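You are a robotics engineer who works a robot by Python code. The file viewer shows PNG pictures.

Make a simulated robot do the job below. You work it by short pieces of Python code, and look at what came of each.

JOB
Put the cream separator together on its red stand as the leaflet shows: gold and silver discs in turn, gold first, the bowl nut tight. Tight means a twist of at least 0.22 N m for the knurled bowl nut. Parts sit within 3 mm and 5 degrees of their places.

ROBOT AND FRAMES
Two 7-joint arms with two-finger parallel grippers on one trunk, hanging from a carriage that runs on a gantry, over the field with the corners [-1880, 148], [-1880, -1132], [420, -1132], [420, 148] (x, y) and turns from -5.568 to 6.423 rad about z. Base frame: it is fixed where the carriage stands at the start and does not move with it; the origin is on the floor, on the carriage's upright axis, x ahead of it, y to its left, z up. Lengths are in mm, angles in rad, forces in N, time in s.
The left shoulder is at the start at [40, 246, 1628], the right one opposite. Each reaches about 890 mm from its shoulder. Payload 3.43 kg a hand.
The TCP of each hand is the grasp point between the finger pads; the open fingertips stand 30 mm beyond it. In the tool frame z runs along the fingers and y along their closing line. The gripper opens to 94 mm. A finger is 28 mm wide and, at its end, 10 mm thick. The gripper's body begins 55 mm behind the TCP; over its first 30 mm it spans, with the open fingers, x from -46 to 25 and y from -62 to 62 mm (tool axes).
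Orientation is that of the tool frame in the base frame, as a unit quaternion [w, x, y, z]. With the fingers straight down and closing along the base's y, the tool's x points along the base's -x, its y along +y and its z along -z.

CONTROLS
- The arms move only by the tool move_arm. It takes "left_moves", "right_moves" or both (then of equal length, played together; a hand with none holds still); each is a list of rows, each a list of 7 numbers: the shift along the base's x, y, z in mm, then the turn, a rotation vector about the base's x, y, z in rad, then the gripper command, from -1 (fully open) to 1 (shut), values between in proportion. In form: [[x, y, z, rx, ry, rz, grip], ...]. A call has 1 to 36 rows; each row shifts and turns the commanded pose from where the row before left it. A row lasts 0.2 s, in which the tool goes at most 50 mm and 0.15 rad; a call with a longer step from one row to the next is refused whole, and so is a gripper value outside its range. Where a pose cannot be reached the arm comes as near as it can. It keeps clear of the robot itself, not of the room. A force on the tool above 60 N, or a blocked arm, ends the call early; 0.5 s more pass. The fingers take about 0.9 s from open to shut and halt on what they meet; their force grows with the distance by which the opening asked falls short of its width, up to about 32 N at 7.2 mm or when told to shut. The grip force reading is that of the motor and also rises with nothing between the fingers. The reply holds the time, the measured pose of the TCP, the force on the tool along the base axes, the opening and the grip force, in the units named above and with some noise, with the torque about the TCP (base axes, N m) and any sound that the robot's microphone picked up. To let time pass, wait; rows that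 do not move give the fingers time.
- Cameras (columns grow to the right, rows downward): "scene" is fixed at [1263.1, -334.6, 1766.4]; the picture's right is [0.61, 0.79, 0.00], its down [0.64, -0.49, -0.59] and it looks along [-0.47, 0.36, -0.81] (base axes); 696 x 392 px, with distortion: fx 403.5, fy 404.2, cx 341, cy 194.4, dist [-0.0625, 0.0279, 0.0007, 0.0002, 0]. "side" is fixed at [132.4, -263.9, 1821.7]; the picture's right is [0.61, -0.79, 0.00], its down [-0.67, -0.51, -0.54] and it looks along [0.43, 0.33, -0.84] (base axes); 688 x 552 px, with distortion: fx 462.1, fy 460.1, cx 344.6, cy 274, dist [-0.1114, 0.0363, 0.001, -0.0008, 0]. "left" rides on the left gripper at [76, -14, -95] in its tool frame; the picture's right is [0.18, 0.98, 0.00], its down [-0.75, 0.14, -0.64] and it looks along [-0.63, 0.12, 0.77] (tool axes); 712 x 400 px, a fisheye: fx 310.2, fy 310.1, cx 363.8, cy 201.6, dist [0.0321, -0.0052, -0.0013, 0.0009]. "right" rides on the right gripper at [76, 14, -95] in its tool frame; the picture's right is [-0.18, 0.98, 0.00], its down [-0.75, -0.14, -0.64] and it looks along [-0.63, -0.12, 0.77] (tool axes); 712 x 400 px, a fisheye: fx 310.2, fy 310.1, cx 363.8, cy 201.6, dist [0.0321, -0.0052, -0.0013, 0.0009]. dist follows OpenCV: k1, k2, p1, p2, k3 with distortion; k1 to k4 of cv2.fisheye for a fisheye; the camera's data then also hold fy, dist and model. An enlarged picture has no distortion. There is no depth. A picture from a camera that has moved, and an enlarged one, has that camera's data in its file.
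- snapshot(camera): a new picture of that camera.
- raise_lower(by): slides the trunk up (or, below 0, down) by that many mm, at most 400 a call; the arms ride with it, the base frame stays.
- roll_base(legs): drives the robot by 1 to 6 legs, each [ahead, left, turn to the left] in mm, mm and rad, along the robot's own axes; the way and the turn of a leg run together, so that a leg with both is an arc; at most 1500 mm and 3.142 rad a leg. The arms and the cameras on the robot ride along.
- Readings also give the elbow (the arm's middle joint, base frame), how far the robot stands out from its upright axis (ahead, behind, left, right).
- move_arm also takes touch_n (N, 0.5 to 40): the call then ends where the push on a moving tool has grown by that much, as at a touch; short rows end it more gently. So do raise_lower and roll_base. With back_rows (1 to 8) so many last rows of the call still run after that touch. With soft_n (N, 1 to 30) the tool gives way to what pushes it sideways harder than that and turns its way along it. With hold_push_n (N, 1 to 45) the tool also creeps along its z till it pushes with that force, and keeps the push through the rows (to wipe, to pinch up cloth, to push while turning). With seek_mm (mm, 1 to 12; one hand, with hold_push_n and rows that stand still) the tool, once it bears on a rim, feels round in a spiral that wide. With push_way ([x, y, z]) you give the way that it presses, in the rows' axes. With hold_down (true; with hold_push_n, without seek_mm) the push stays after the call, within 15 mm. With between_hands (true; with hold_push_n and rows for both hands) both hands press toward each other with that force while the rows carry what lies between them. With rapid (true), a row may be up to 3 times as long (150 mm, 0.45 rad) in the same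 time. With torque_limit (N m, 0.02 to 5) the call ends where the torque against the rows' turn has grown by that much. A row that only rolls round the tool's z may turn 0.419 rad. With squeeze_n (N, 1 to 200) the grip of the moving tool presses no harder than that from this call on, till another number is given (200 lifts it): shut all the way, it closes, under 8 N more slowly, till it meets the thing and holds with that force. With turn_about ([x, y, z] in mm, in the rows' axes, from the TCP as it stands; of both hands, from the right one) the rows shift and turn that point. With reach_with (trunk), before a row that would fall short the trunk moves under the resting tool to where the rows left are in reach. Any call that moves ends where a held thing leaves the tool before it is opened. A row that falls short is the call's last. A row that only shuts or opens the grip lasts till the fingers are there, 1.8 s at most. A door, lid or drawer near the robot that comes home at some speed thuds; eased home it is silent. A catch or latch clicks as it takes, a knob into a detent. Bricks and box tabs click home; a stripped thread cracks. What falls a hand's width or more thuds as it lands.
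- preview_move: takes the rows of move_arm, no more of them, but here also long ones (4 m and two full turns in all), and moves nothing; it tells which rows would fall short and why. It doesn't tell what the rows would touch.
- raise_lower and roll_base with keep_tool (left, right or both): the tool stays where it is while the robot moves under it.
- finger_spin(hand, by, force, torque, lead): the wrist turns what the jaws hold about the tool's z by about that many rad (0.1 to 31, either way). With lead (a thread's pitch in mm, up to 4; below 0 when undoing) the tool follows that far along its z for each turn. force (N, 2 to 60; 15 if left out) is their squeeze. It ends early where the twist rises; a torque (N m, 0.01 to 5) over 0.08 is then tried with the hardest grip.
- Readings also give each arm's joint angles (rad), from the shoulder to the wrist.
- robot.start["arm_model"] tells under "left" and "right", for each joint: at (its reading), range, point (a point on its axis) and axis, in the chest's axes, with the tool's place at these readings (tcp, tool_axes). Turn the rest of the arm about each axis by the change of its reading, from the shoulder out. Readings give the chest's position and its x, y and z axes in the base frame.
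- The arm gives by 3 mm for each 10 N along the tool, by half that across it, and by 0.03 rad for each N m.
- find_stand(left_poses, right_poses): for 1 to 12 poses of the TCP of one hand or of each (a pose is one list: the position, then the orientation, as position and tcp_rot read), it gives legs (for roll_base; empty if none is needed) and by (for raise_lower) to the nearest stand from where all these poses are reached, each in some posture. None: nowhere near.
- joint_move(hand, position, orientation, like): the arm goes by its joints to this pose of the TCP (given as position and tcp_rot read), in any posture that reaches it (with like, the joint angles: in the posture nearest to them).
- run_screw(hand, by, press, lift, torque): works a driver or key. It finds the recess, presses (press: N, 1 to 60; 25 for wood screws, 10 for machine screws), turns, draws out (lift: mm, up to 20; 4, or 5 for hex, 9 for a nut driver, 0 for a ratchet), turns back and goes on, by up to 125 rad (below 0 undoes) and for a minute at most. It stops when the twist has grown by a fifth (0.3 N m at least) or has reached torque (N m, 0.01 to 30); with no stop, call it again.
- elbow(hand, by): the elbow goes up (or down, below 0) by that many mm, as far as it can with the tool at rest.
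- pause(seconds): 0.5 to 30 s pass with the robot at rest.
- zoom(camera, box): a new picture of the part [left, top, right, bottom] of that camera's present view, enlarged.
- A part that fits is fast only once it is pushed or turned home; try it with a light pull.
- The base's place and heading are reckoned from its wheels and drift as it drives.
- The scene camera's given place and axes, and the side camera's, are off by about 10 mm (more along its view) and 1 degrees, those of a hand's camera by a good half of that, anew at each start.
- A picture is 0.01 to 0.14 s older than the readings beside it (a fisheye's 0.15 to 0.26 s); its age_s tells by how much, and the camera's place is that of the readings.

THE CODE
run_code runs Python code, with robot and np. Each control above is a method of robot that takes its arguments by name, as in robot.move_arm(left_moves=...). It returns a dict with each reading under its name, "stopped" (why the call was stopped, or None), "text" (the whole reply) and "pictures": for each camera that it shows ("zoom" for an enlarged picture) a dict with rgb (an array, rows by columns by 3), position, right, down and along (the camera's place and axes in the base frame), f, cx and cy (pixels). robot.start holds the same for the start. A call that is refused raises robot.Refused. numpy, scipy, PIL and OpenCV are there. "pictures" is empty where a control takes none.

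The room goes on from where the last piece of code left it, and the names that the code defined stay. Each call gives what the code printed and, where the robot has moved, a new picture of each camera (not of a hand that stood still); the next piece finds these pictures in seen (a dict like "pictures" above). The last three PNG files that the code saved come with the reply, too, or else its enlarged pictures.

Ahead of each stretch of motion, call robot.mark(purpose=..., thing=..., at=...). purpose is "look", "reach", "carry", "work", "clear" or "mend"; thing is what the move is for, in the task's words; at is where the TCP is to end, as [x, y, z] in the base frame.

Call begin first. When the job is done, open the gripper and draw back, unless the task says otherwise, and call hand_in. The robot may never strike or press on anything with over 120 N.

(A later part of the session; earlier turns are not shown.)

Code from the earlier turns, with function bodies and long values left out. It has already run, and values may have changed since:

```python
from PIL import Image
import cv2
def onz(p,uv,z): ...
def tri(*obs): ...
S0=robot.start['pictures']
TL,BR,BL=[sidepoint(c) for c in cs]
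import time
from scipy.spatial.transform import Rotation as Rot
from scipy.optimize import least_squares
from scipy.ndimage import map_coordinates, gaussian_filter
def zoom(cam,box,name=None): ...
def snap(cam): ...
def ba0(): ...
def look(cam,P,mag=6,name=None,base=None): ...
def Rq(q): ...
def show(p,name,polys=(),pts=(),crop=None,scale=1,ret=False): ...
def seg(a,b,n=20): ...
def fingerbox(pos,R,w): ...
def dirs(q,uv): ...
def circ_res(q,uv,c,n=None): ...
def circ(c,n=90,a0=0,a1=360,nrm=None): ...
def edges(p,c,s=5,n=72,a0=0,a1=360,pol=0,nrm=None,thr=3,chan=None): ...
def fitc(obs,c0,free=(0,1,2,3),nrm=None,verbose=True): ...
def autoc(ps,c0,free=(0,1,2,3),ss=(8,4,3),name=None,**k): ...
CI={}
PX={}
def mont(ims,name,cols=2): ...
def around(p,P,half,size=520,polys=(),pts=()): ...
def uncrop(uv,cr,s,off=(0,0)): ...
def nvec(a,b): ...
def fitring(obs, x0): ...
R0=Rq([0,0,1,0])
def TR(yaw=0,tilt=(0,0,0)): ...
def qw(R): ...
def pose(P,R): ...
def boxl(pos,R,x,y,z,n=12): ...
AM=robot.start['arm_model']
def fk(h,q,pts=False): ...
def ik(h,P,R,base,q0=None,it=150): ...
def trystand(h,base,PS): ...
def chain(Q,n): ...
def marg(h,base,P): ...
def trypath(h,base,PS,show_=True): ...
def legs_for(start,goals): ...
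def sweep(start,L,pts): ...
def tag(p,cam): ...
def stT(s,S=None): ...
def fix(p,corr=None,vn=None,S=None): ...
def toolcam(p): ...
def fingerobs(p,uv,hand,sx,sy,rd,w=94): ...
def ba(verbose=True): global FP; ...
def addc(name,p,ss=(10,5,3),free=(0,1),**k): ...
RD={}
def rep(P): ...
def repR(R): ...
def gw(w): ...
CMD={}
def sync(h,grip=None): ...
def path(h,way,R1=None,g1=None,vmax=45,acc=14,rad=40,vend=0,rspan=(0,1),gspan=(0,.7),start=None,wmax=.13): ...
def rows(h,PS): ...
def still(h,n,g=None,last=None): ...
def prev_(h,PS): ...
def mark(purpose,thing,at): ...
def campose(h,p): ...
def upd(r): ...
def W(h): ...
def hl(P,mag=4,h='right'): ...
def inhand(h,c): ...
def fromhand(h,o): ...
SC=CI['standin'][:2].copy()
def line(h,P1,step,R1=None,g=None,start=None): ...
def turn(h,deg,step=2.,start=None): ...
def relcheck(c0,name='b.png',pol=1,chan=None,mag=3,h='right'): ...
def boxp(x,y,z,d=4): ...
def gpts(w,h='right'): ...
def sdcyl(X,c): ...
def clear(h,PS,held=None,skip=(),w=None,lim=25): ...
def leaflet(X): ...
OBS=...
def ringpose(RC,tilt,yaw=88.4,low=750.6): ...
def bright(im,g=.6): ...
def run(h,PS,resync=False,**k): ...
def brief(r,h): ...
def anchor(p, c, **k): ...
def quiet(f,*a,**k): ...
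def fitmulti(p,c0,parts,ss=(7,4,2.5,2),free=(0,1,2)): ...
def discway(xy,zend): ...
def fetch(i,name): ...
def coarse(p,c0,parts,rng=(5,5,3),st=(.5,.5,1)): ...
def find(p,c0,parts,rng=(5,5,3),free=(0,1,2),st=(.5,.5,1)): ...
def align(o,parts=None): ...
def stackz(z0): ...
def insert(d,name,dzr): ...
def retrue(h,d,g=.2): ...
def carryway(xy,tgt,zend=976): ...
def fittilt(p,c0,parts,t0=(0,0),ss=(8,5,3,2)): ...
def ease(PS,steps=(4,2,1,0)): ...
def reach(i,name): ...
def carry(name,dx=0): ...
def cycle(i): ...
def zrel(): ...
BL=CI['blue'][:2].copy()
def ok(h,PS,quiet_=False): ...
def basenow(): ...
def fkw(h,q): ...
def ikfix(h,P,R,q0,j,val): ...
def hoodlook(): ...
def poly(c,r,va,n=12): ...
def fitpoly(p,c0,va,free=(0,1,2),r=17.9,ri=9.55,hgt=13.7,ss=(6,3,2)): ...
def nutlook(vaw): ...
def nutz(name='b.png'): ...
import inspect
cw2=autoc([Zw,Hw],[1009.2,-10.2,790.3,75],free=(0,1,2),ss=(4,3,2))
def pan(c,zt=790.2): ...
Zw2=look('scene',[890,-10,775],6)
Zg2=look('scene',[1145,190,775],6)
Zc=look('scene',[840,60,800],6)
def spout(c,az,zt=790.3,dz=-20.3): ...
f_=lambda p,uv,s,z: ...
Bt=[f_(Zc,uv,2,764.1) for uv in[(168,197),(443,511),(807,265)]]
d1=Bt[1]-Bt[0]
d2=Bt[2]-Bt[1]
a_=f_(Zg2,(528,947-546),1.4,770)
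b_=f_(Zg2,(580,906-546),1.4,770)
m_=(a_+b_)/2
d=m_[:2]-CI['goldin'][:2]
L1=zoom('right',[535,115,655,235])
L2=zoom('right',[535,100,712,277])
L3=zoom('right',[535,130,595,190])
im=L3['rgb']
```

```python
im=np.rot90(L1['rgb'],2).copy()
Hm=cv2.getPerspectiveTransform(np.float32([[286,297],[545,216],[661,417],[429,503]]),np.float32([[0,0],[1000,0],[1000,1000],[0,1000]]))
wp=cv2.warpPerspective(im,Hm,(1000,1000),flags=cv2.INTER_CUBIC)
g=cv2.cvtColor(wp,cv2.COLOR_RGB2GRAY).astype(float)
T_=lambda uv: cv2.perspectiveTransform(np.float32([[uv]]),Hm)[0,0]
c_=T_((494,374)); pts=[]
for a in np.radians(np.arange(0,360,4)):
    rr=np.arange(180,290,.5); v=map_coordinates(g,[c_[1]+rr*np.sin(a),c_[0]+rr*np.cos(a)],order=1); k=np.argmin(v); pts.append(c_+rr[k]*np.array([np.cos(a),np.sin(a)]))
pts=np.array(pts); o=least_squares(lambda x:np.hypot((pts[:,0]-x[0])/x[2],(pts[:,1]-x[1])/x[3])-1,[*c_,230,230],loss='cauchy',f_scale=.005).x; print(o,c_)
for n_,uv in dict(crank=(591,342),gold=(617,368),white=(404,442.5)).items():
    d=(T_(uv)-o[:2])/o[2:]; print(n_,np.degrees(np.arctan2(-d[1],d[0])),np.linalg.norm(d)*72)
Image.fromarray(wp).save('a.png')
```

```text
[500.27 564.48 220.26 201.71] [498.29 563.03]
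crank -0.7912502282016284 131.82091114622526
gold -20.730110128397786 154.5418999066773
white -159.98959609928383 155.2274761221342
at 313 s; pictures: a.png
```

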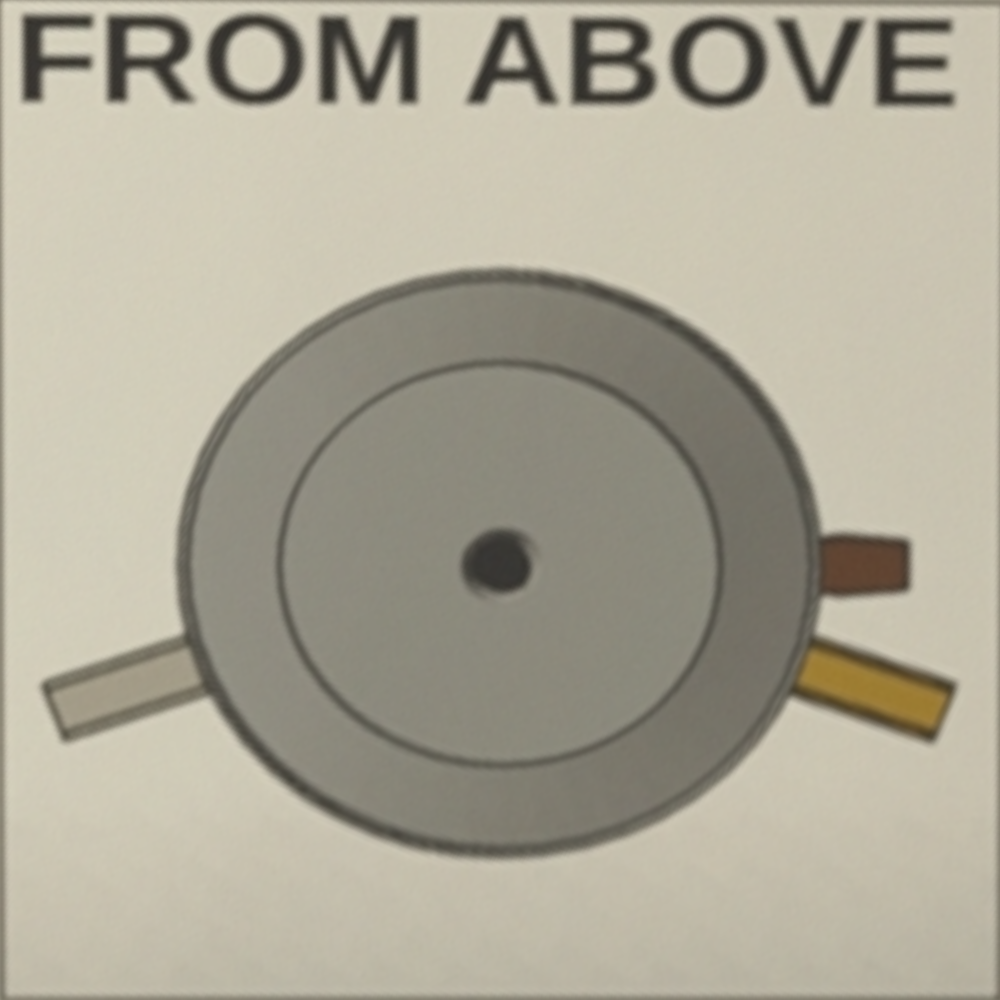

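```python
sync('left',-1); print(CMD['left'][0],(CMD['left'][1]*R0.inv()).as_euler('xyz',degrees=True),basenow())
U=lambda a:np.array([np.cos(np.radians(a)),np.sin(np.radians(a))])
def emu(h,poses,show_=True):
    # poses: (base(x,y,heading,z), P, yaw); mapped into the present chest frame, preview only
    b0=basenow(); out=[]; y0=(CMD[h][1]*R0.inv()).as_euler('xyz',degrees=True)[2]
    for b,P,yaw in poses:
        d=Rot.from_euler('z',b0[2]-b[2],degrees=True).apply(np.array(P,float)-[b[0],b[1],b[3]])+[b0[0],b0[1],b0[3]]
        out.append([d,TR(yaw+b0[2]-b[2]),-1])
    t=robot.preview_move(**{h+'_moves':rows(h,out)})['text']
    if show_: print(t)
    return t
CW=np.array([1009.15,-10.35]); CG=np.array([1029.5,183.1]); CGR=np.array([1018.85,371.35]); CF=np.array([1167,403.]); CT=np.array([773.2,244.6])
def seq(b,c,phi,dphi,zp,zo,zs,r=73.5,yaw=None):
    y=phi-90 if yaw is None else yaw
    A=c+r*U(phi); B=SC+r*U(phi+dphi)
    return [(b,[*A,zp+120],y),(b,[*A,zp],y),(b,[*A,zp+150],y),(b,[*(A+B)/2,zo],y+dphi/2),(b,[*B,zo],y+dphi),(b,[*B,zs],y+dphi)]
for z_ in(1400,1440,1480):
    b=(420,148,-45,z_); print('==',b); emu('left',seq(b,CW,90,28,793,1015,932))
```

```text
[-58.67 304.36 940.71] [ 0.02 -0.01 84.22] (183.9, -247.8, np.float64(84.08815982773791), 1491.2)
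== (420, 148, -45, 1400)
left hand would fall short: row 4, 5 (row 4: joint 6 at its end (1 is at the shoulder); short by 45.0 mm and 0.07 rad; another posture of the arm reaches the last pose; with reach_with the robot looks for a place from which the rows are in reach)
== (420, 148, -45, 1440)
every row is in reach
== (420, 148, -45, 1480)
every row is in reach
at 313 s; pictures: scene, side
```

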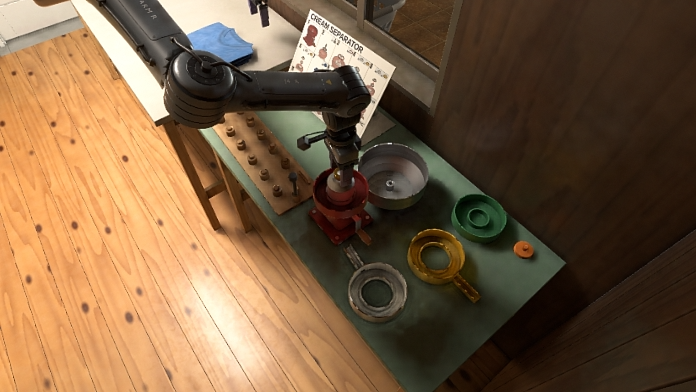

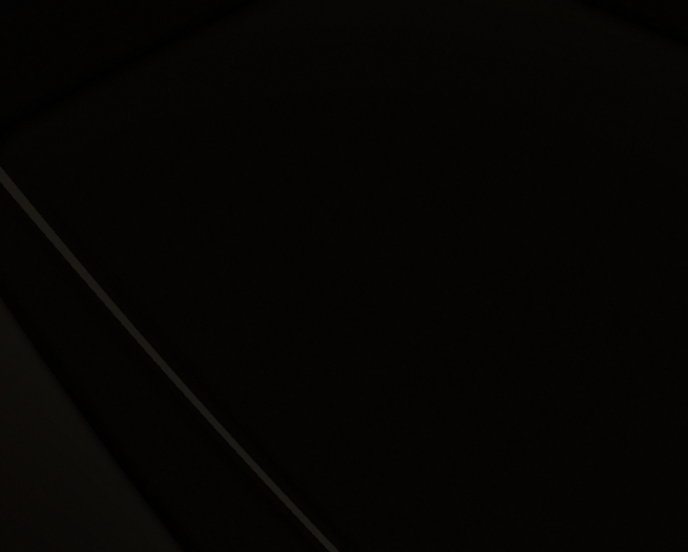

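```python
import re
def short(t): 
    if 'every row' in t: return 'ok'
    m=re.search(r'fall short: row ([\d, ]+) \(row \d+: (.{0,22})',t); return (m.group(1).replace(' ','')+':'+m.group(2)[:9]) if m else t[:40]
t0=time.time()
for bx in[(420,148,-45),(420,148,-30),(420,148,-60),(420,80,-35)]:
  for z_ in(1380,1420,1460,1500):
    b=(*bx,z_); res_=[]
    for s in [seq(b,CW,90,28,793,1012,932),seq(b,CG,110,-20,793,1012,967),seq(b,CGR,0,0,792,1015,1001,r=0,yaw=0),seq(b,CF,0,0,794,1050,1012,r=0,yaw=0),seq(b,CT,0,0,794,1058,1038,r=0,yaw=-20)]:
        res_.append(short(emu('left',s,False)))
    print(b,res_)
  if time.time()-t0>100: break
print(time.time()-t0)
```

```text
(420, 148, -45, 1380) ['4,5:joint 6 a', '4,5:joint 6 a', '4,5,6:joint 5, ', '5,6:joint 5, ', '4,5,6:joint 4, ']
(420, 148, -45, 1420) ['ok', 'ok', '4,5,6:joint 5, ', '5,6:joint 2, ', '4,5,6:joint 5, ']
(420, 148, -45, 1460) ['ok', 'ok', '5,6:joint 5, ', '2,4,5,6:the arm i', '4,5,6:joint 5, ']
(420, 148, -45, 1500) ['ok', 'ok', 'ok', '2,3,5,6:the arm i', '4,5,6:joint 5, ']
(420, 148, -30, 1380) ['4,5,6:joint 6 a', '4,5:joint 6 a', '4,5,6:joint 5, ', '2,5,6:the arm i', '4,5,6:joint 5, ']
(420, 148, -30, 1420) ['ok', 'ok', '5,6:joint 5, ', '2,3,5,6:the arm i', '4,5,6:joint 5, ']
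(420, 148, -30, 1460) ['ok', 'ok', 'ok', '2,3,5,6:the arm i', '5:joint 6 a']
(420, 148, -30, 1500) ['2:the arm i', 'ok', 'ok', '1,2,3:the arm i', 'ok']
(420, 148, -60, 1380) ['4,5,6:joint 6 a', '4,5,6:joint 5, ', '4,5,6:joint 7 a', '5,6:joint 7 a', '3,4,5,6:joint 4 a']
(420, 148, -60, 1420) ['5:joint 4 a', '4,5,6:joint 5, ', '5,6:joint 5, ', '5,6:joint 7 a', '4,5,6:joint 4 a']
(420, 148, -60, 1460) ['ok', 'ok', '5,6:joint 5, ', '2,5,6:the arm i', '4,5,6:joint 4, ']
(420, 148, -60, 1500) ['ok', 'ok', 'ok', '2,3,5,6:the arm i', '4,5,6:joint 5, ']
(420, 80, -35, 1380) ['4,5:joint 6 a', '4,5,6:joint 5, ', '5,6:joint 5, ', '2,4,5,6:the arm i', '4,5,6:joint 4, ']
(420, 80, -35, 1420) ['ok', 'ok', '5,6:joint 5, ', '2,4,5,6:the arm i', '4,5,6:joint 4, ']
(420, 80, -35, 1460) ['ok', 'ok', '5,6:joint 5, ', '2,3,5,6:the arm i', '4,5,6:joint 5, ']
(420, 80, -35, 1500) ['ok', 'ok', 'ok', '1,2,3,5,6:the arm i', '5,6:joint 5, ']
54.73050546646118
at 313 s; pictures: scene, side
```

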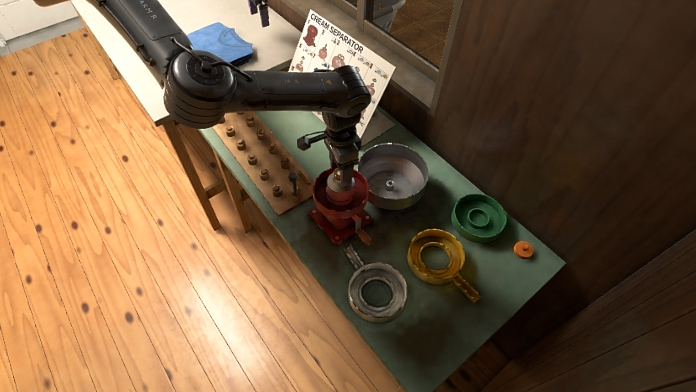

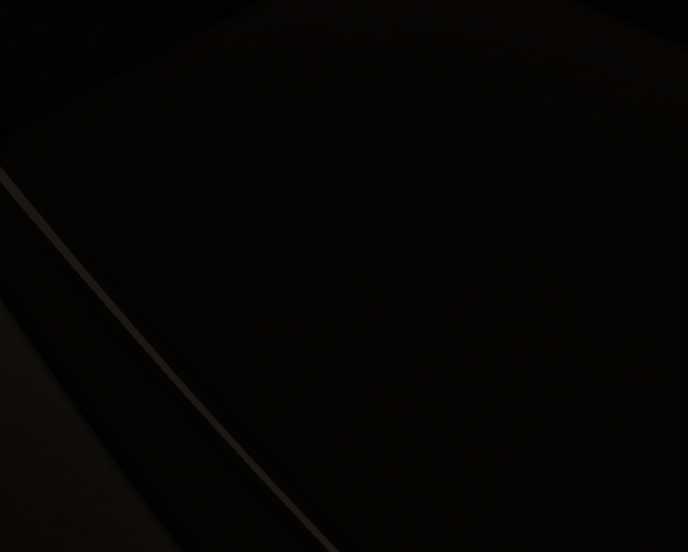

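```python
def family(h,b,P,yaw,vals=np.arange(-.3,1.5,.15)):
    Rb=Rot.from_euler('z',b[2],degrees=True); o=np.array([b[0],b[1],b[3]]); Pc=Rb.inv().apply(np.array(P,float)-o); Rc=(Rb.inv()*TR(yaw)).as_matrix()
    lo_,hi_=np.array(AM[h]['range']).T; q=ik(h,P,TR(yaw),b)[0]; out=[]
    for v in vals:
        def res(q): p,Rt=fk(h,q); return np.r_[(Pc-p)/100,Rot.from_matrix(Rc@Rt.T).as_rotvec()*3,(q[1]-v)*3]
        s=least_squares(res,np.clip(q,lo_+.011,hi_-.011),bounds=(lo_+.01,hi_-.01),max_nfev=40)
        if s.cost<1e-4:
            q=s.x; el=Rb.apply(fk(h,q,True)[2][3][0])+o; out.append((round(float(v),2),round(float(np.minimum(q-lo_,hi_-q)[[3,4,5,6]].min()),2),el.round().astype(int).tolist(),q.round(2)))
    return out
def rep_f(nm,b,P,yaw):
    o=family('left',b,P,yaw); print(nm,np.round(P),' '.join('%.2f:%.2f/y%d'%(v,m,e[1]) for v,m,e,q in o))
t0=time.time()
for b in[(420,148,-38,1480),(420,148,-38,1560)]:
    print(b)
    rep_f('white pick',b,[*(CW+73.5*U(90)),793],0); rep_f('white over',b,[*(SC+73.5*U(118)),1012],28); rep_f('white set',b,[*(SC+73.5*U(118)),932],28)
    rep_f('gold pick',b,[*(CG+73.5*U(110)),793],20); rep_f('gold over',b,[*(SC+73.5*U(90)),1012],0)
    rep_f('green pick',b,[*CGR,792],0); rep_f('green over',b,[*SC,1015],-20); rep_f('tank pick',b,[*CT,794],-20); rep_f('tank over',b,[*SC,1058],-20)
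print(time.time()-t0)
```

```text
(420, 148, -38, 1480)
white pick [1009.   63.  793.] 0.00:0.51/y206 0.15:0.45/y234
white over [ 725.  128. 1012.] -0.30:0.19/y315 -0.15:0.23/y359 0.00:0.25/y398 0.15:0.26/y430 0.30:0.25/y451 0.45:0.22/y459 0.60:0.14/y444
white set [725. 128. 932.] 0.00:0.22/y376 0.15:0.48/y429
gold pick [1004.  252.  793.] 0.00:0.85/y273 0.15:0.84/y326 0.30:0.90/y361 0.45:0.70/y384 0.60:0.60/y396 0.75:0.53/y389
gold over [ 760.  136. 1012.] -0.30:0.19/y305 -0.15:0.22/y351 0.00:0.24/y390 0.15:0.24/y421 0.30:0.22/y442 0.45:0.18/y451 0.60:0.10/y444
green pick [1019.  371.  792.] 0.15:0.85/y331 0.30:0.87/y380 0.45:0.76/y412 0.60:0.63/y433 0.75:0.61/y444 0.90:0.77/y438
green over [ 760.   63. 1015.] -0.30:0.11/y272 -0.15:0.15/y314 0.00:0.18/y350 0.15:0.18/y376 0.30:0.15/y389 0.45:0.06/y379
tank pick [773. 245. 794.] -0.30:0.89/y308 -0.15:0.87/y359 0.00:0.88/y402 0.15:0.91/y438 0.30:0.92/y466 0.45:0.89/y487 0.60:0.84/y499 0.75:0.84/y500 0.90:0.86/y463
tank over [ 760.   63. 1058.] -0.30:0.01/y272 -0.15:0.04/y310 0.00:0.05/y343 0.15:0.05/y369 0.30:0.04/y386
(420, 148, -38, 1560)
white pick [1009.   63.  793.] 
white over [ 725.  128. 1012.] 0.00:0.22/y376 0.15:0.48/y429
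white set [725. 128. 932.] -0.30:0.56/y297 -0.15:0.71/y340 0.00:0.71/y382 0.15:0.68/y417 0.30:0.72/y435 0.45:0.39/y438 0.60:0.01/y429
gold pick [1004.  252.  793.] 
gold over [ 760.  136. 1012.] 0.00:0.45/y383 0.15:0.45/y409
green pick [1019.  371.  792.] 
green over [ 760.   63. 1015.] 0.00:0.39/y344 0.15:0.39/y369
tank pick [773. 245. 794.] -0.30:1.13/y279 -0.15:1.10/y330 0.00:1.10/y372 0.15:1.12/y407 0.30:1.15/y434 0.45:1.07/y450 0.60:1.02/y453
tank over [ 760.   63. 1058.] -0.30:0.17/y264 -0.15:0.24/y311 0.00:0.28/y352 0.15:0.29/y378 0.30:0.23/y379
24.510563850402832
at 313 s; pictures: none, as the robot has not moved
```

```python
Image.fromarray(bright(cv2.resize(S0['side']['rgb'],None,fx=2,fy=2,interpolation=cv2.INTER_CUBIC))).save('a.png')
sc=snap('scene'); Image.fromarray(bright(cv2.resize(sc['rgb'],None,fx=2,fy=2,interpolation=cv2.INTER_CUBIC))).save('b.png')
Image.fromarray(bright(cv2.resize(S0['scene']['rgb'],None,fx=2,fy=2,interpolation=cv2.INTER_CUBIC))).save('c.png')
```

```text
at 313 s; pictures: a.png, b.png, c.png
```

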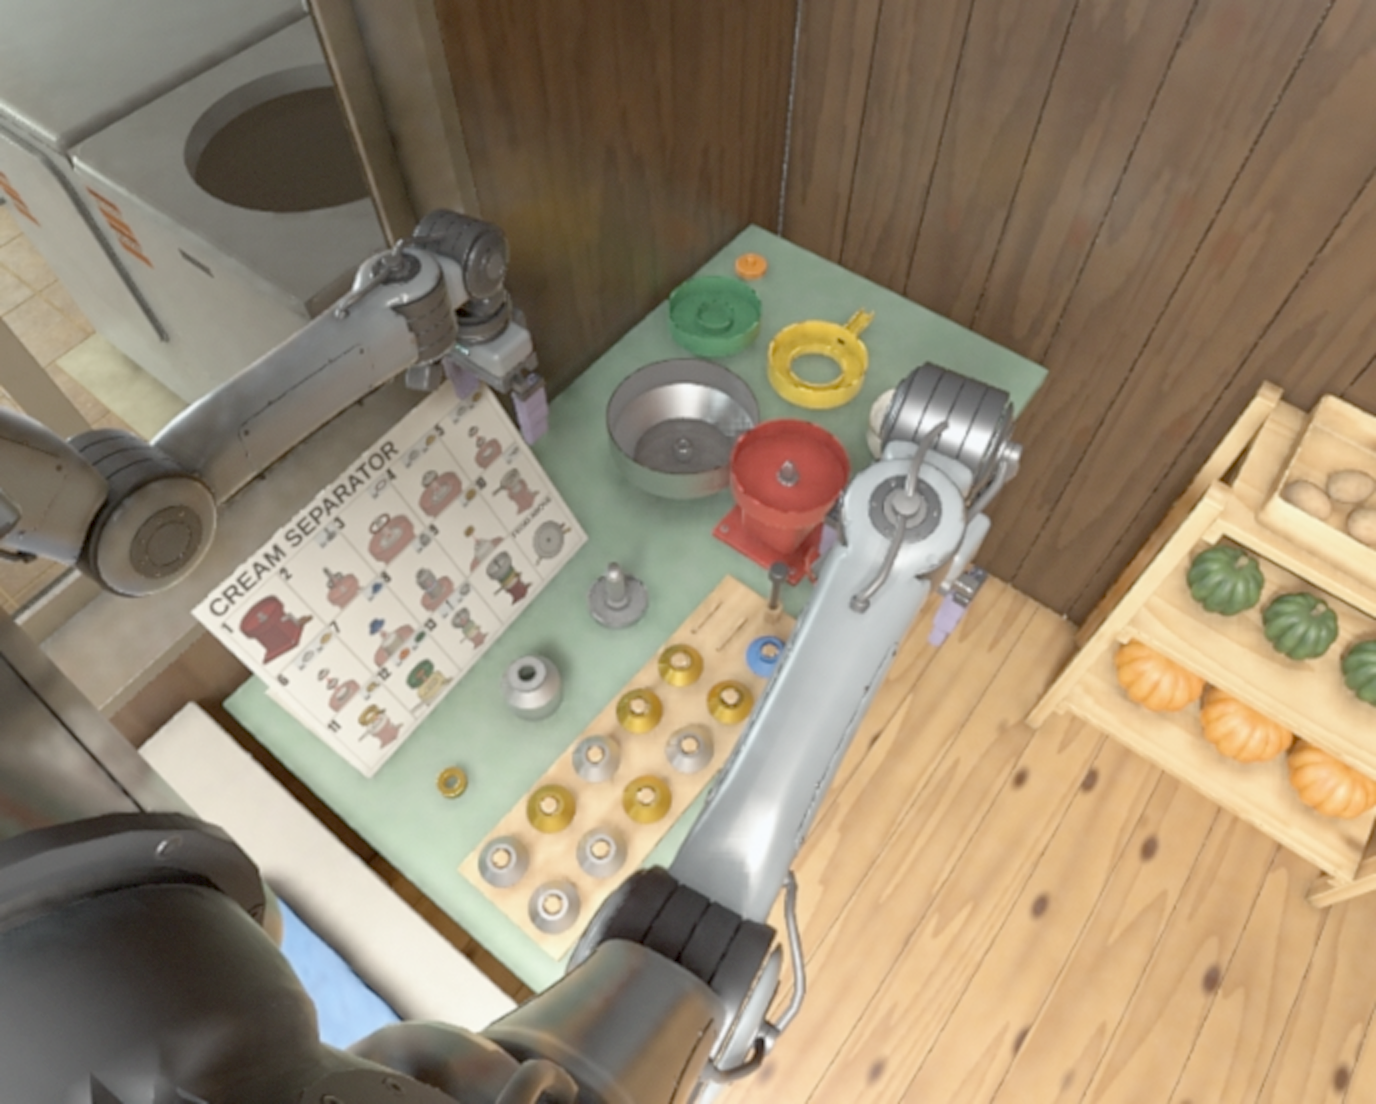

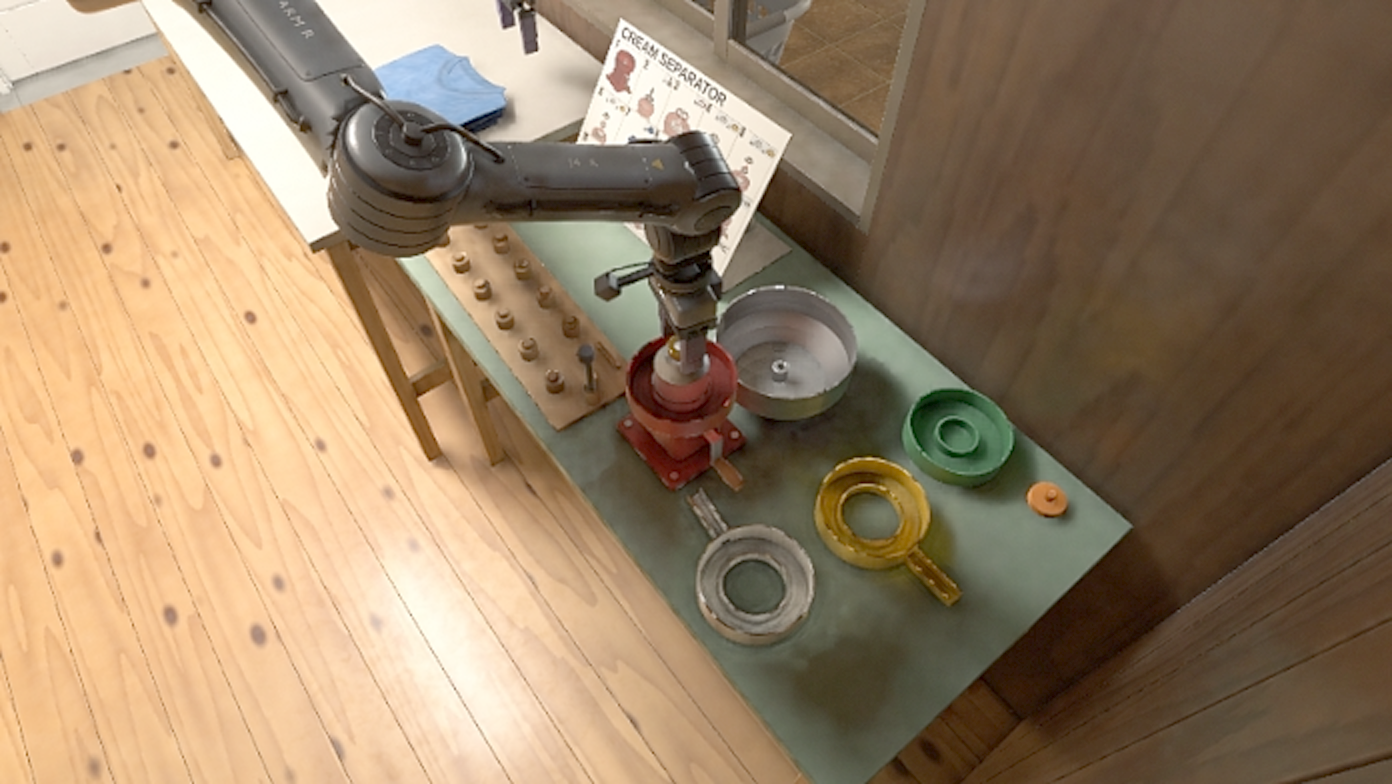

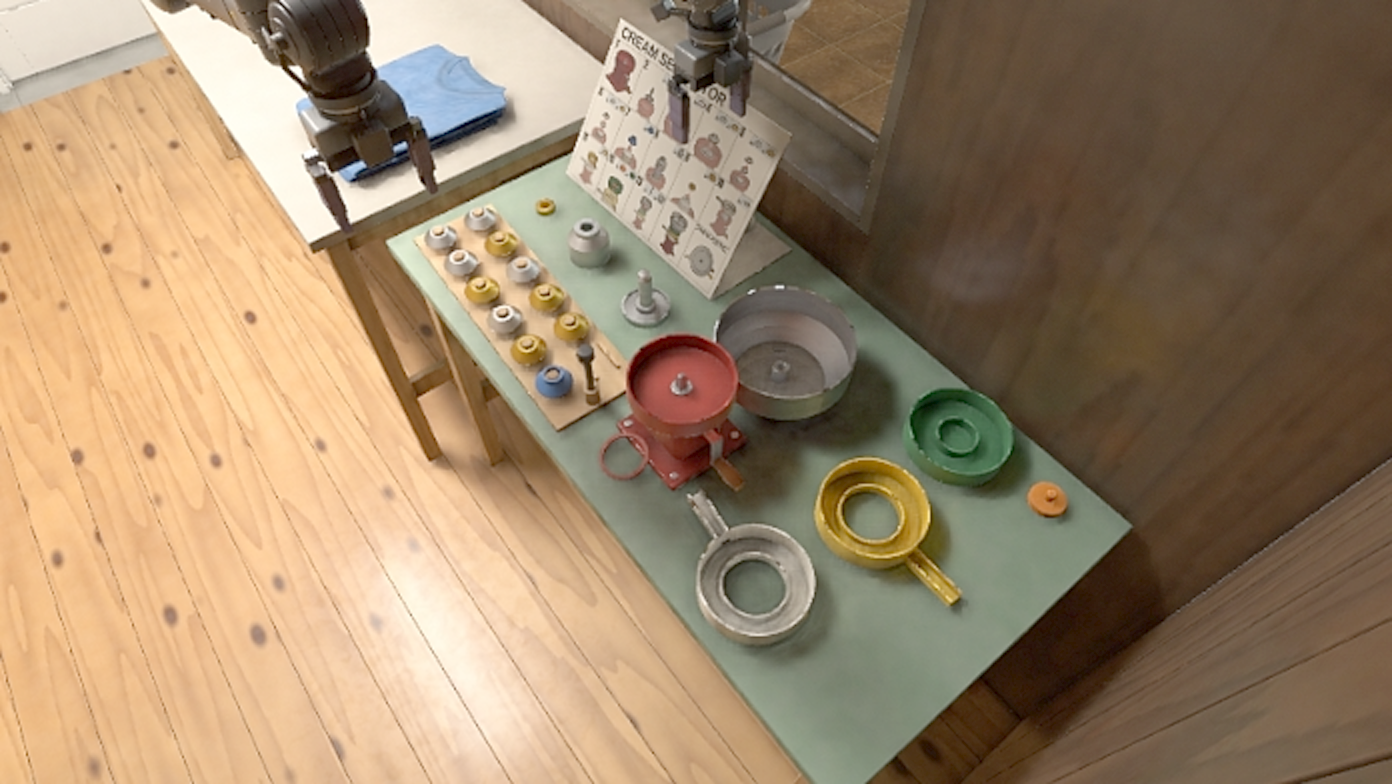

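```python
print('floor corner',f_(sc,(1022,718),2,0),'floor/wall',f_(sc,(982,678),2,0))
print('table far edge',f_(sc,(1131,526),2,749.6),f_(sc,(790,243),2,749.6),f_(S0['side'],(224,703),2,749.6),f_(S0['side'],(752,225),2,749.6))
def vline(p,uvs):
    q=fix(p); P=[onz(q,(np.array(uv,float)+.5)/2-.5,1000.) for uv in uvs]; o=q['position'][:2]; return o,[np.degrees(np.arctan2(*(p_[:2]-o)[::-1])) for p_ in P]
def isect(a,b):
    (o1,a1),(o2,a2)=a,b; u1,u2=U(np.mean(a1)),U(np.mean(a2)); t=np.linalg.solve(np.stack([u1,-u2],1),o2-o1); return o1+u1*t[0],a1,a2
print('room corner',isect(vline(sc,[(1390,458),(1200,596)]),vline(S0['side'],[(798,5),(780,220)])))
print('frame outer edge',isect(vline(sc,[(926,3),(868,230)]),vline(S0['side'],[(436,5),(476,205)])))
print('frame inner edge',isect(vline(sc,[(912,3),(860,215)]),vline(S0['side'],[(408,5),(452,205)])))
```

```text
floor corner [1384.14  490.42    0.  ] floor/wall [1275.51  488.15    0.  ]
table far edge [1265.66  468.57  749.6 ] [558.82 462.72 749.6 ] [111.63 472.32 749.6 ] [1263.78  470.44  749.6 ]
room corner (array([1389.55,  489.82]), [np.float64(81.60975388281547), np.float64(81.50497313102434)], [np.float64(31.03583158768696), np.float64(30.980696327040636)])
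frame outer edge (array([697.83, 488.26]), [np.float64(124.70500496274774), np.float64(124.82034045139291)], [np.float64(52.893723730716566), np.float64(53.206397577581676)])
frame inner edge (array([670.76, 496.5 ]), [np.float64(125.65535810919815), np.float64(125.83775250506481)], [np.float64(54.49550507400885), np.float64(54.85715982950186)])
at 313 s; pictures: none, as the robot has not moved
```

```python
g_=lambda uv:(np.array(uv,float)+.5)/2-.5
print('leaflet TL',tri((fix(sc),g_((621,19))),(fix(S0['side']),g_((193,610)))))
a=hl([631.5,-9,830],6); b=look('scene',[631.5,-9,820],6)
L=[circ([631.3,-9.1,878,12.5],40),circ([631.3,-9.1,863,12.5],40),circ([631.3,-9.1,785,10],30),circ([631.3,-9.1,758,10],30)]
mont([bright(show(a,None,L,ret=True)),bright(around(b,[631.5,-9,820],70,712,L))],'a.png')
```

```text
leaflet TL (array([ 159.39,  395.09, 1017.22]), [0.9, 0.9])
crop scene (207, 50, 494, 337) 2.48
at 313 s; pictures: a.png
```

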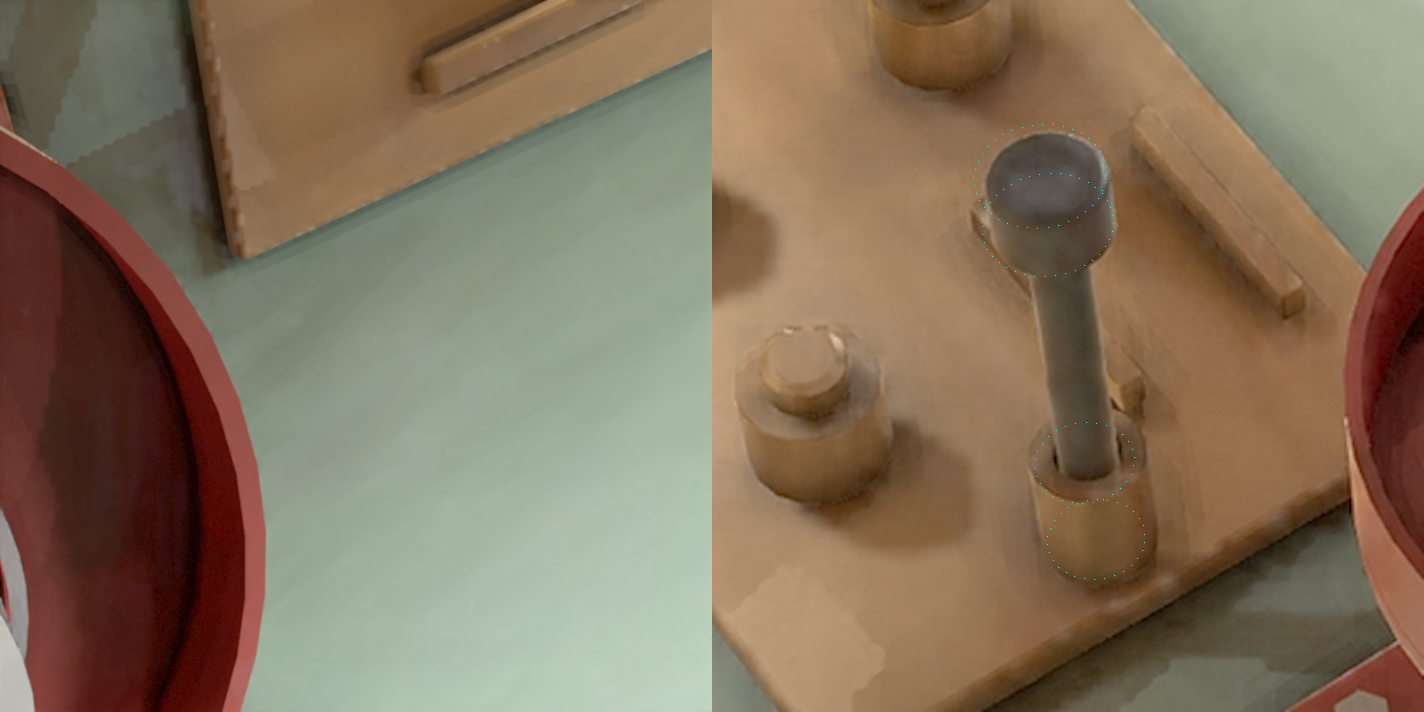

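```python
PLG=np.array([631.4,-9.0]); bn=basenow()
def tochest(b,P): return Rot.from_euler('z',-b[2],degrees=True).apply(np.array(P,float)-[b[0],b[1],b[3]])
def fromchest(b,p): return Rot.from_euler('z',b[2],degrees=True).apply(p)+[b[0],b[1],b[3]]
for yaw in(76,110):
  pre=[(bn,[*SC,1010],76),(bn,[*PLG,960],yaw),(bn,[*PLG,876],yaw),(bn,[*PLG,960],yaw)]
  for hd in(-35,-20,-5):
    b=(415,70,hd,1628); yw=yaw-bn[2]+hd
    for dy in(0,50):
        s=pre+[(b,[*fromchest(b,[330,-100,-405])],yw+dy*.6),(b,[*SC,1225],yw+dy),(b,[*SC,1118],yw+dy)]
        print(yaw,hd,dy,tochest(b,[*SC,1225]).round(),emu('right',s,False)[:150])
```

```text
76 -35 0 [ 286.  192. -403.] right hand would fall short: row 5, 6, 7 (row 5: joint 5, 7 at its end (1 is at the shoulder); short by 85.0 mm and 0.0 rad; the last pose is in reach
76 -35 50 [ 286.  192. -403.] right hand would fall short: row 6, 7 (row 6: the arm would meet the other arm; short by 23.0 mm and 0.035 rad; the last pose is in reach with the tru
76 -20 0 [ 326.  111. -403.] right hand would fall short: row 5, 6, 7 (row 5: joint 5, 7 at its end (1 is at the shoulder); short by 85.0 mm and 0.0 rad; another posture of the ar
76 -20 50 [ 326.  111. -403.] every row is in reach
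76 -5 0 [ 344.   23. -403.] right hand would fall short: row 5, 6, 7 (row 5: joint 5, 7 at its end (1 is at the shoulder); short by 85.0 mm and 0.0 rad; another posture of the ar
76 -5 50 [ 344.   23. -403.] every row is in reach
110 -35 0 [ 286.  192. -403.] right hand would fall short: row 6, 7 (row 6: the arm would meet the other arm; short by 23.0 mm and 0.0 rad; the last pose is in reach with the trunk
110 -35 50 [ 286.  192. -403.] right hand would fall short: row 6, 7 (row 6: the arm would meet the other arm; short by 18.0 mm and 0.017 rad; the last pose is in reach with the tru
110 -20 0 [ 326.  111. -403.] every row is in reach
110 -20 50 [ 326.  111. -403.] every row is in reach
110 -5 0 [ 344.   23. -403.] every row is in reach
110 -5 50 [ 344.   23. -403.] every row is in reach
at 313 s; pictures: scene, side
```

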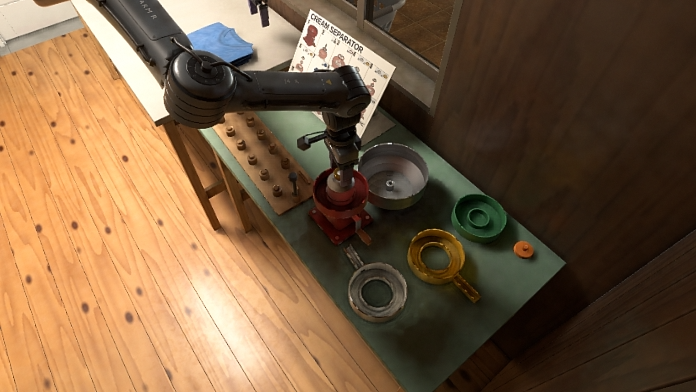

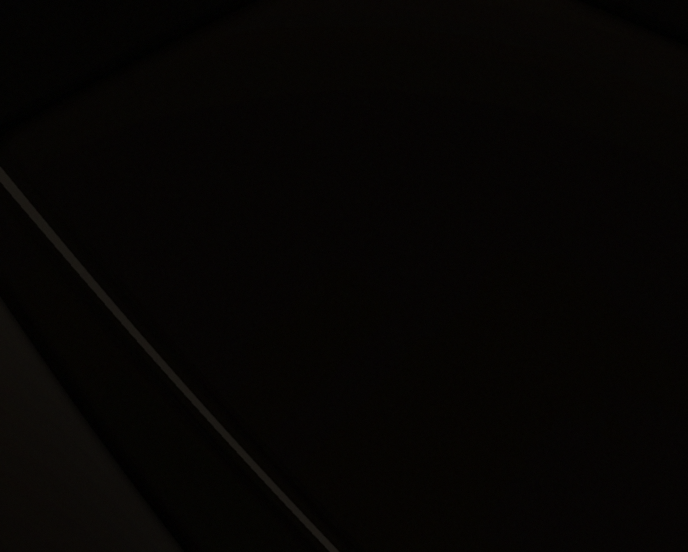

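```python
t0=time.time()
for bx in[(415,80,-22),(415,80,-30),(415,55,-26)]:
  for z_ in(1430,1460,1490):
    b=(*bx,z_); res_=[]
    for s in [seq(b,CW,90,28,793,1012,932),seq(b,CG,110,-20,793,1012,967),seq(b,CGR,0,0,792,1015,1001,r=0,yaw=0)]:
        res_.append(short(emu('left',s,False)))
    print(b,res_)
  for z_ in(1290,1330,1370):
    b=(*bx,z_); b2=(*bx,z_+240); print('float',z_,short(emu('left',[(b,[*CF,830],0),(b,[*CF,794],0),(b2,[*CF,1034],0),(b2,[*SC,1050],0),(b2,[*SC,1012],0)],False)))
  for z_ in(1530,1570):
    b=(*bx,z_); print('tank',z_,short(emu('left',seq(b,CT,0,0,794,1058,1038,r=0,yaw=-20),False)))
print(time.time()-t0)
```

```text
(415, 80, -22, 1430) ['ok', 'ok', '5,6:joint 5, ']
(415, 80, -22, 1460) ['2:the arm i', 'ok', 'ok']
(415, 80, -22, 1490) ['2:the arm i', 'ok', 'ok']
float 1290 ok
float 1330 2,3:the arm i
float 1370 1,2,3:the arm i
tank 1530 ok
tank 1570 ok
(415, 80, -30, 1430) ['ok', 'ok', '5,6:joint 5, ']
(415, 80, -30, 1460) ['ok', 'ok', '5,6:joint 5, ']
(415, 80, -30, 1490) ['ok', 'ok', 'ok']
float 1290 ok
float 1330 ok
float 1370 2,3:the arm i
tank 1530 ok
tank 1570 ok
(415, 55, -26, 1430) ['ok', 'ok', '5,6:joint 5, ']
(415, 55, -26, 1460) ['ok', 'ok', '5,6:joint 5, ']
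(415, 55, -26, 1490) ['2:the arm i', 'ok', 'ok']
float 1290 ok
float 1330 2,3:the arm i
float 1370 1,2,3:the arm i
tank 1530 ok
tank 1570 ok
19.367682933807373
at 313 s; pictures: scene, side
```

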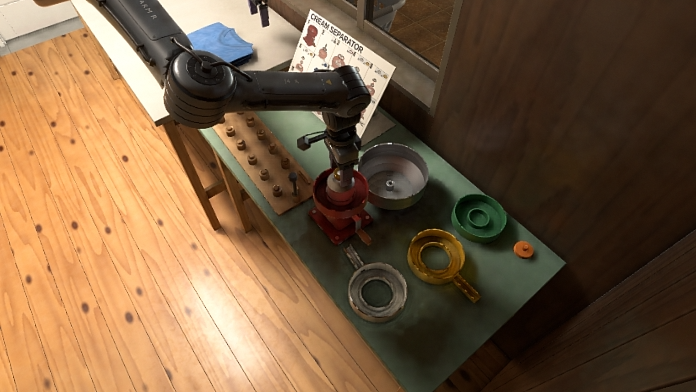

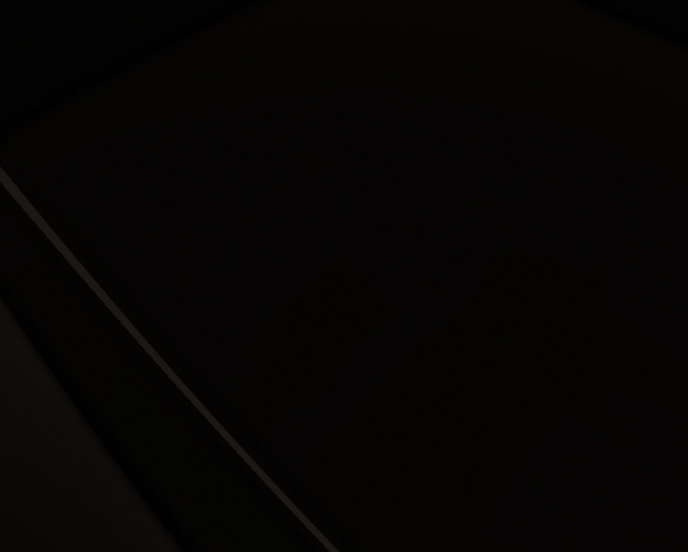

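```python
BG=(415,75,-32)
b=(*BG,1490)
rep_f('white pick',b,[*(CW+73.5*U(110)),793],20); rep_f('white over',b,[*(SC+73.5*U(138)),1012],48); rep_f('white set',b,[*(SC+73.5*U(138)),932],48)
rep_f('gold pick',b,[*(CG+73.5*U(110)),793],20); rep_f('gold over',b,[*(SC+73.5*U(90)),1012],0)
rep_f('green pick',b,[*CGR,792],0); rep_f('green over',b,[*SC,1015],-20)
b=(*BG,1560); rep_f('tank pick',b,[*CT,794],-20); rep_f('tank over',b,[*SC,1058],-20)
st0=(181.2,-244.9,np.degrees(1.472))
print('left',tochest(bn,CMD['left'][0]),'plug',tochest(bn,[*PLG,960]),'r elbow',tochest(bn,RD['right_elbow']),'l elbow',tochest(bn,RD['left_elbow']))
for goals in ([BG],[(290,-190,30),BG]):
    LG=legs_for(st0,goals); print(LG); sweep(st0,LG,[(522,297),(590,380),(284,-420),(0,0)])
```

```text
white pick [984.  59. 793.] -0.15:0.45/y127 0.00:0.08/y159
white over [ 705.  112. 1012.] -0.30:0.26/y257 -0.15:0.25/y305 0.00:0.23/y348 0.15:0.23/y384 0.30:0.23/y412 0.45:0.25/y427 0.60:0.23/y425
white set [705. 112. 932.] 0.15:0.48/y377
gold pick [1004.  252.  793.] 0.00:0.75/y203 0.15:0.83/y268 0.30:0.77/y307 0.45:0.69/y332 0.60:0.61/y340
gold over [ 760.  136. 1012.] -0.30:0.25/y245 -0.15:0.28/y294 0.00:0.28/y337 0.15:0.28/y372 0.30:0.26/y399 0.45:0.22/y416 0.60:0.03/y422
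green pick [1019.  371.  792.] 0.30:0.64/y311 0.45:0.54/y348 0.60:0.36/y359 0.75:0.46/y354
green over [ 760.   63. 1015.] -0.30:0.16/y220 -0.15:0.20/y266 0.00:0.23/y308 0.15:0.23/y341 0.30:0.21/y363 0.45:0.14/y370
tank pick [773. 245. 794.] -0.30:1.11/y210 -0.15:1.09/y265 0.00:1.10/y312 0.15:1.14/y352 0.30:1.10/y384 0.45:1.03/y409 0.60:1.00/y422 0.75:1.04/y413
tank over [ 760.   63. 1058.] -0.30:0.20/y215 -0.15:0.27/y264 0.00:0.30/y308 0.15:0.31/y341 0.30:0.27/y358 0.45:0.04/y354
left [ 524.24  298.15 -550.49] plug [ 283.62 -420.52 -531.2 ] r elbow [ 103.79 -550.84 -141.2 ] l elbow [ 167.02  259.88 -314.2 ]
[[419.3339365062028, 219.8656927745986, -2.0305053606381853]]
[ 164. -152.   61.] [array([157., 448.]), array([117., 548.]), array([ 669., -107.]), array([ 164., -152.])]
[185. -61.  38.] [array([416., 494.]), array([418., 601.]), array([ 667., -218.]), array([185., -61.])]
[241.  15.  15.] [array([671., 434.]), array([716., 531.]), array([ 621., -320.]), array([241.,  15.])]
[322.  63.  -9.] [array([883., 277.]), array([963., 349.]), array([ 539., -395.]), array([322.,  63.])]
[415.  75. -32.] [array([1015.,   50.]), array([1117.,   85.]), array([ 433., -432.]), array([415.,  75.])]
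[[109.16301449926489, -64.03117743406267, -0.9484012244017012], [126.43512396970677, 280.63419071634377, -1.0821041362364843]]
[ 198. -226.   73.] [array([ 62., 359.]), array([  1., 448.]), array([681., -73.]), array([ 198., -226.])]
[ 218. -211.   63.] [array([194., 390.]), array([152., 488.]), array([ 722., -152.]), array([ 218., -211.])]
[ 241. -199.   52.] [array([331., 395.]), array([308., 499.]), array([ 746., -236.]), array([ 241., -199.])]
[ 265. -192.   41.] [array([465., 374.]), array([462., 481.]), array([ 754., -324.]), array([ 265., -192.])]
[ 290. -190.   30.] [array([594., 328.]), array([611., 434.]), array([ 746., -412.]), array([ 290., -190.])]
[ 290. -129.   18.] [array([698., 312.]), array([738., 412.]), array([ 688., -443.]), array([ 290., -129.])]
[304. -69.   5.] [array([797., 274.]), array([857., 363.]), array([ 625., -461.]), array([304., -69.])]
[330. -13.  -7.] [array([885., 216.]), array([963., 290.]), array([ 559., -465.]), array([330., -13.])]
[368.  36. -20.] [array([959., 140.]), array([1051.,  196.]), array([ 495., -455.]), array([368.,  36.])]
[415.  75. -32.] [array([1015.,   50.]), array([1117.,   85.]), array([ 433., -432.]), array([415.,  75.])]
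at 313 s; pictures: none, as the robot has not moved
```

```python
BG=(415,62,-33)
OBS['nuton']=(*SC,949,962.5,18.2); OBS['wall']=lambda X:486-X[:,1]
CMD['right'][1]=TR(76.2)
RP=TR(108)
PS=ease(path('right',[[*SC,1012,22],[*(SC*.25+PLG*.75),1000,60],[*PLG,935,25],[*PLG,925]],RP,vend=7,rspan=(.12,.9)),(4,2,1,0)); print(len(PS),PS[-1][0])
clear('right',PS,w=53)
assert ok('right',PS)
mark('reach','plug',[*PLG,876]); r=run('right',PS)
a=hl([*PLG,850],4); PPARTS=[(0,11.8,0,360),(-15,11.8,228,348)]
c,ql=find(a,np.r_[PLG,877.7],PPARTS,rng=(4,4,4)); print(c,ql,inhand('right',c))
Image.fromarray(bright(show(a,None,[circ([*c,11.8],40),circ([*c[:2],c[2]-15,11.8],40),circ([*c[:2],783,11.5],40)],scale=1.5,ret=True))).save('a.png')
```

```text
13 [631.4  -9.  918. ]
clearance {('fingers', 'tube'): (15.1, 0), ('fingers', 'blue'): (15.9, 0), ('fingers', 'neck'): (5.0, 0), ('fingers', 'nuton'): (7.7, 1), ('fingers', 'plug'): (17.2, 12)}
err [-0.97  0.37 -0.23] [ 0.17  0.77 -0.23] t 315.5 stop  | P [630.4  -8.6 917.8] yaw 107.8 F [0.0, -0.3, -0.7] T [-0.03, 0.01, -0.01] w 52.8 0.0 q [ 0.01  1.14 -0.68  1.72 -0.95 -0.5   1.29]
[631.24  -7.08 874.64] 0.65 [-0.92 -1.76 43.13]
at 316 s; pictures: scene, right, side, a.png
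```

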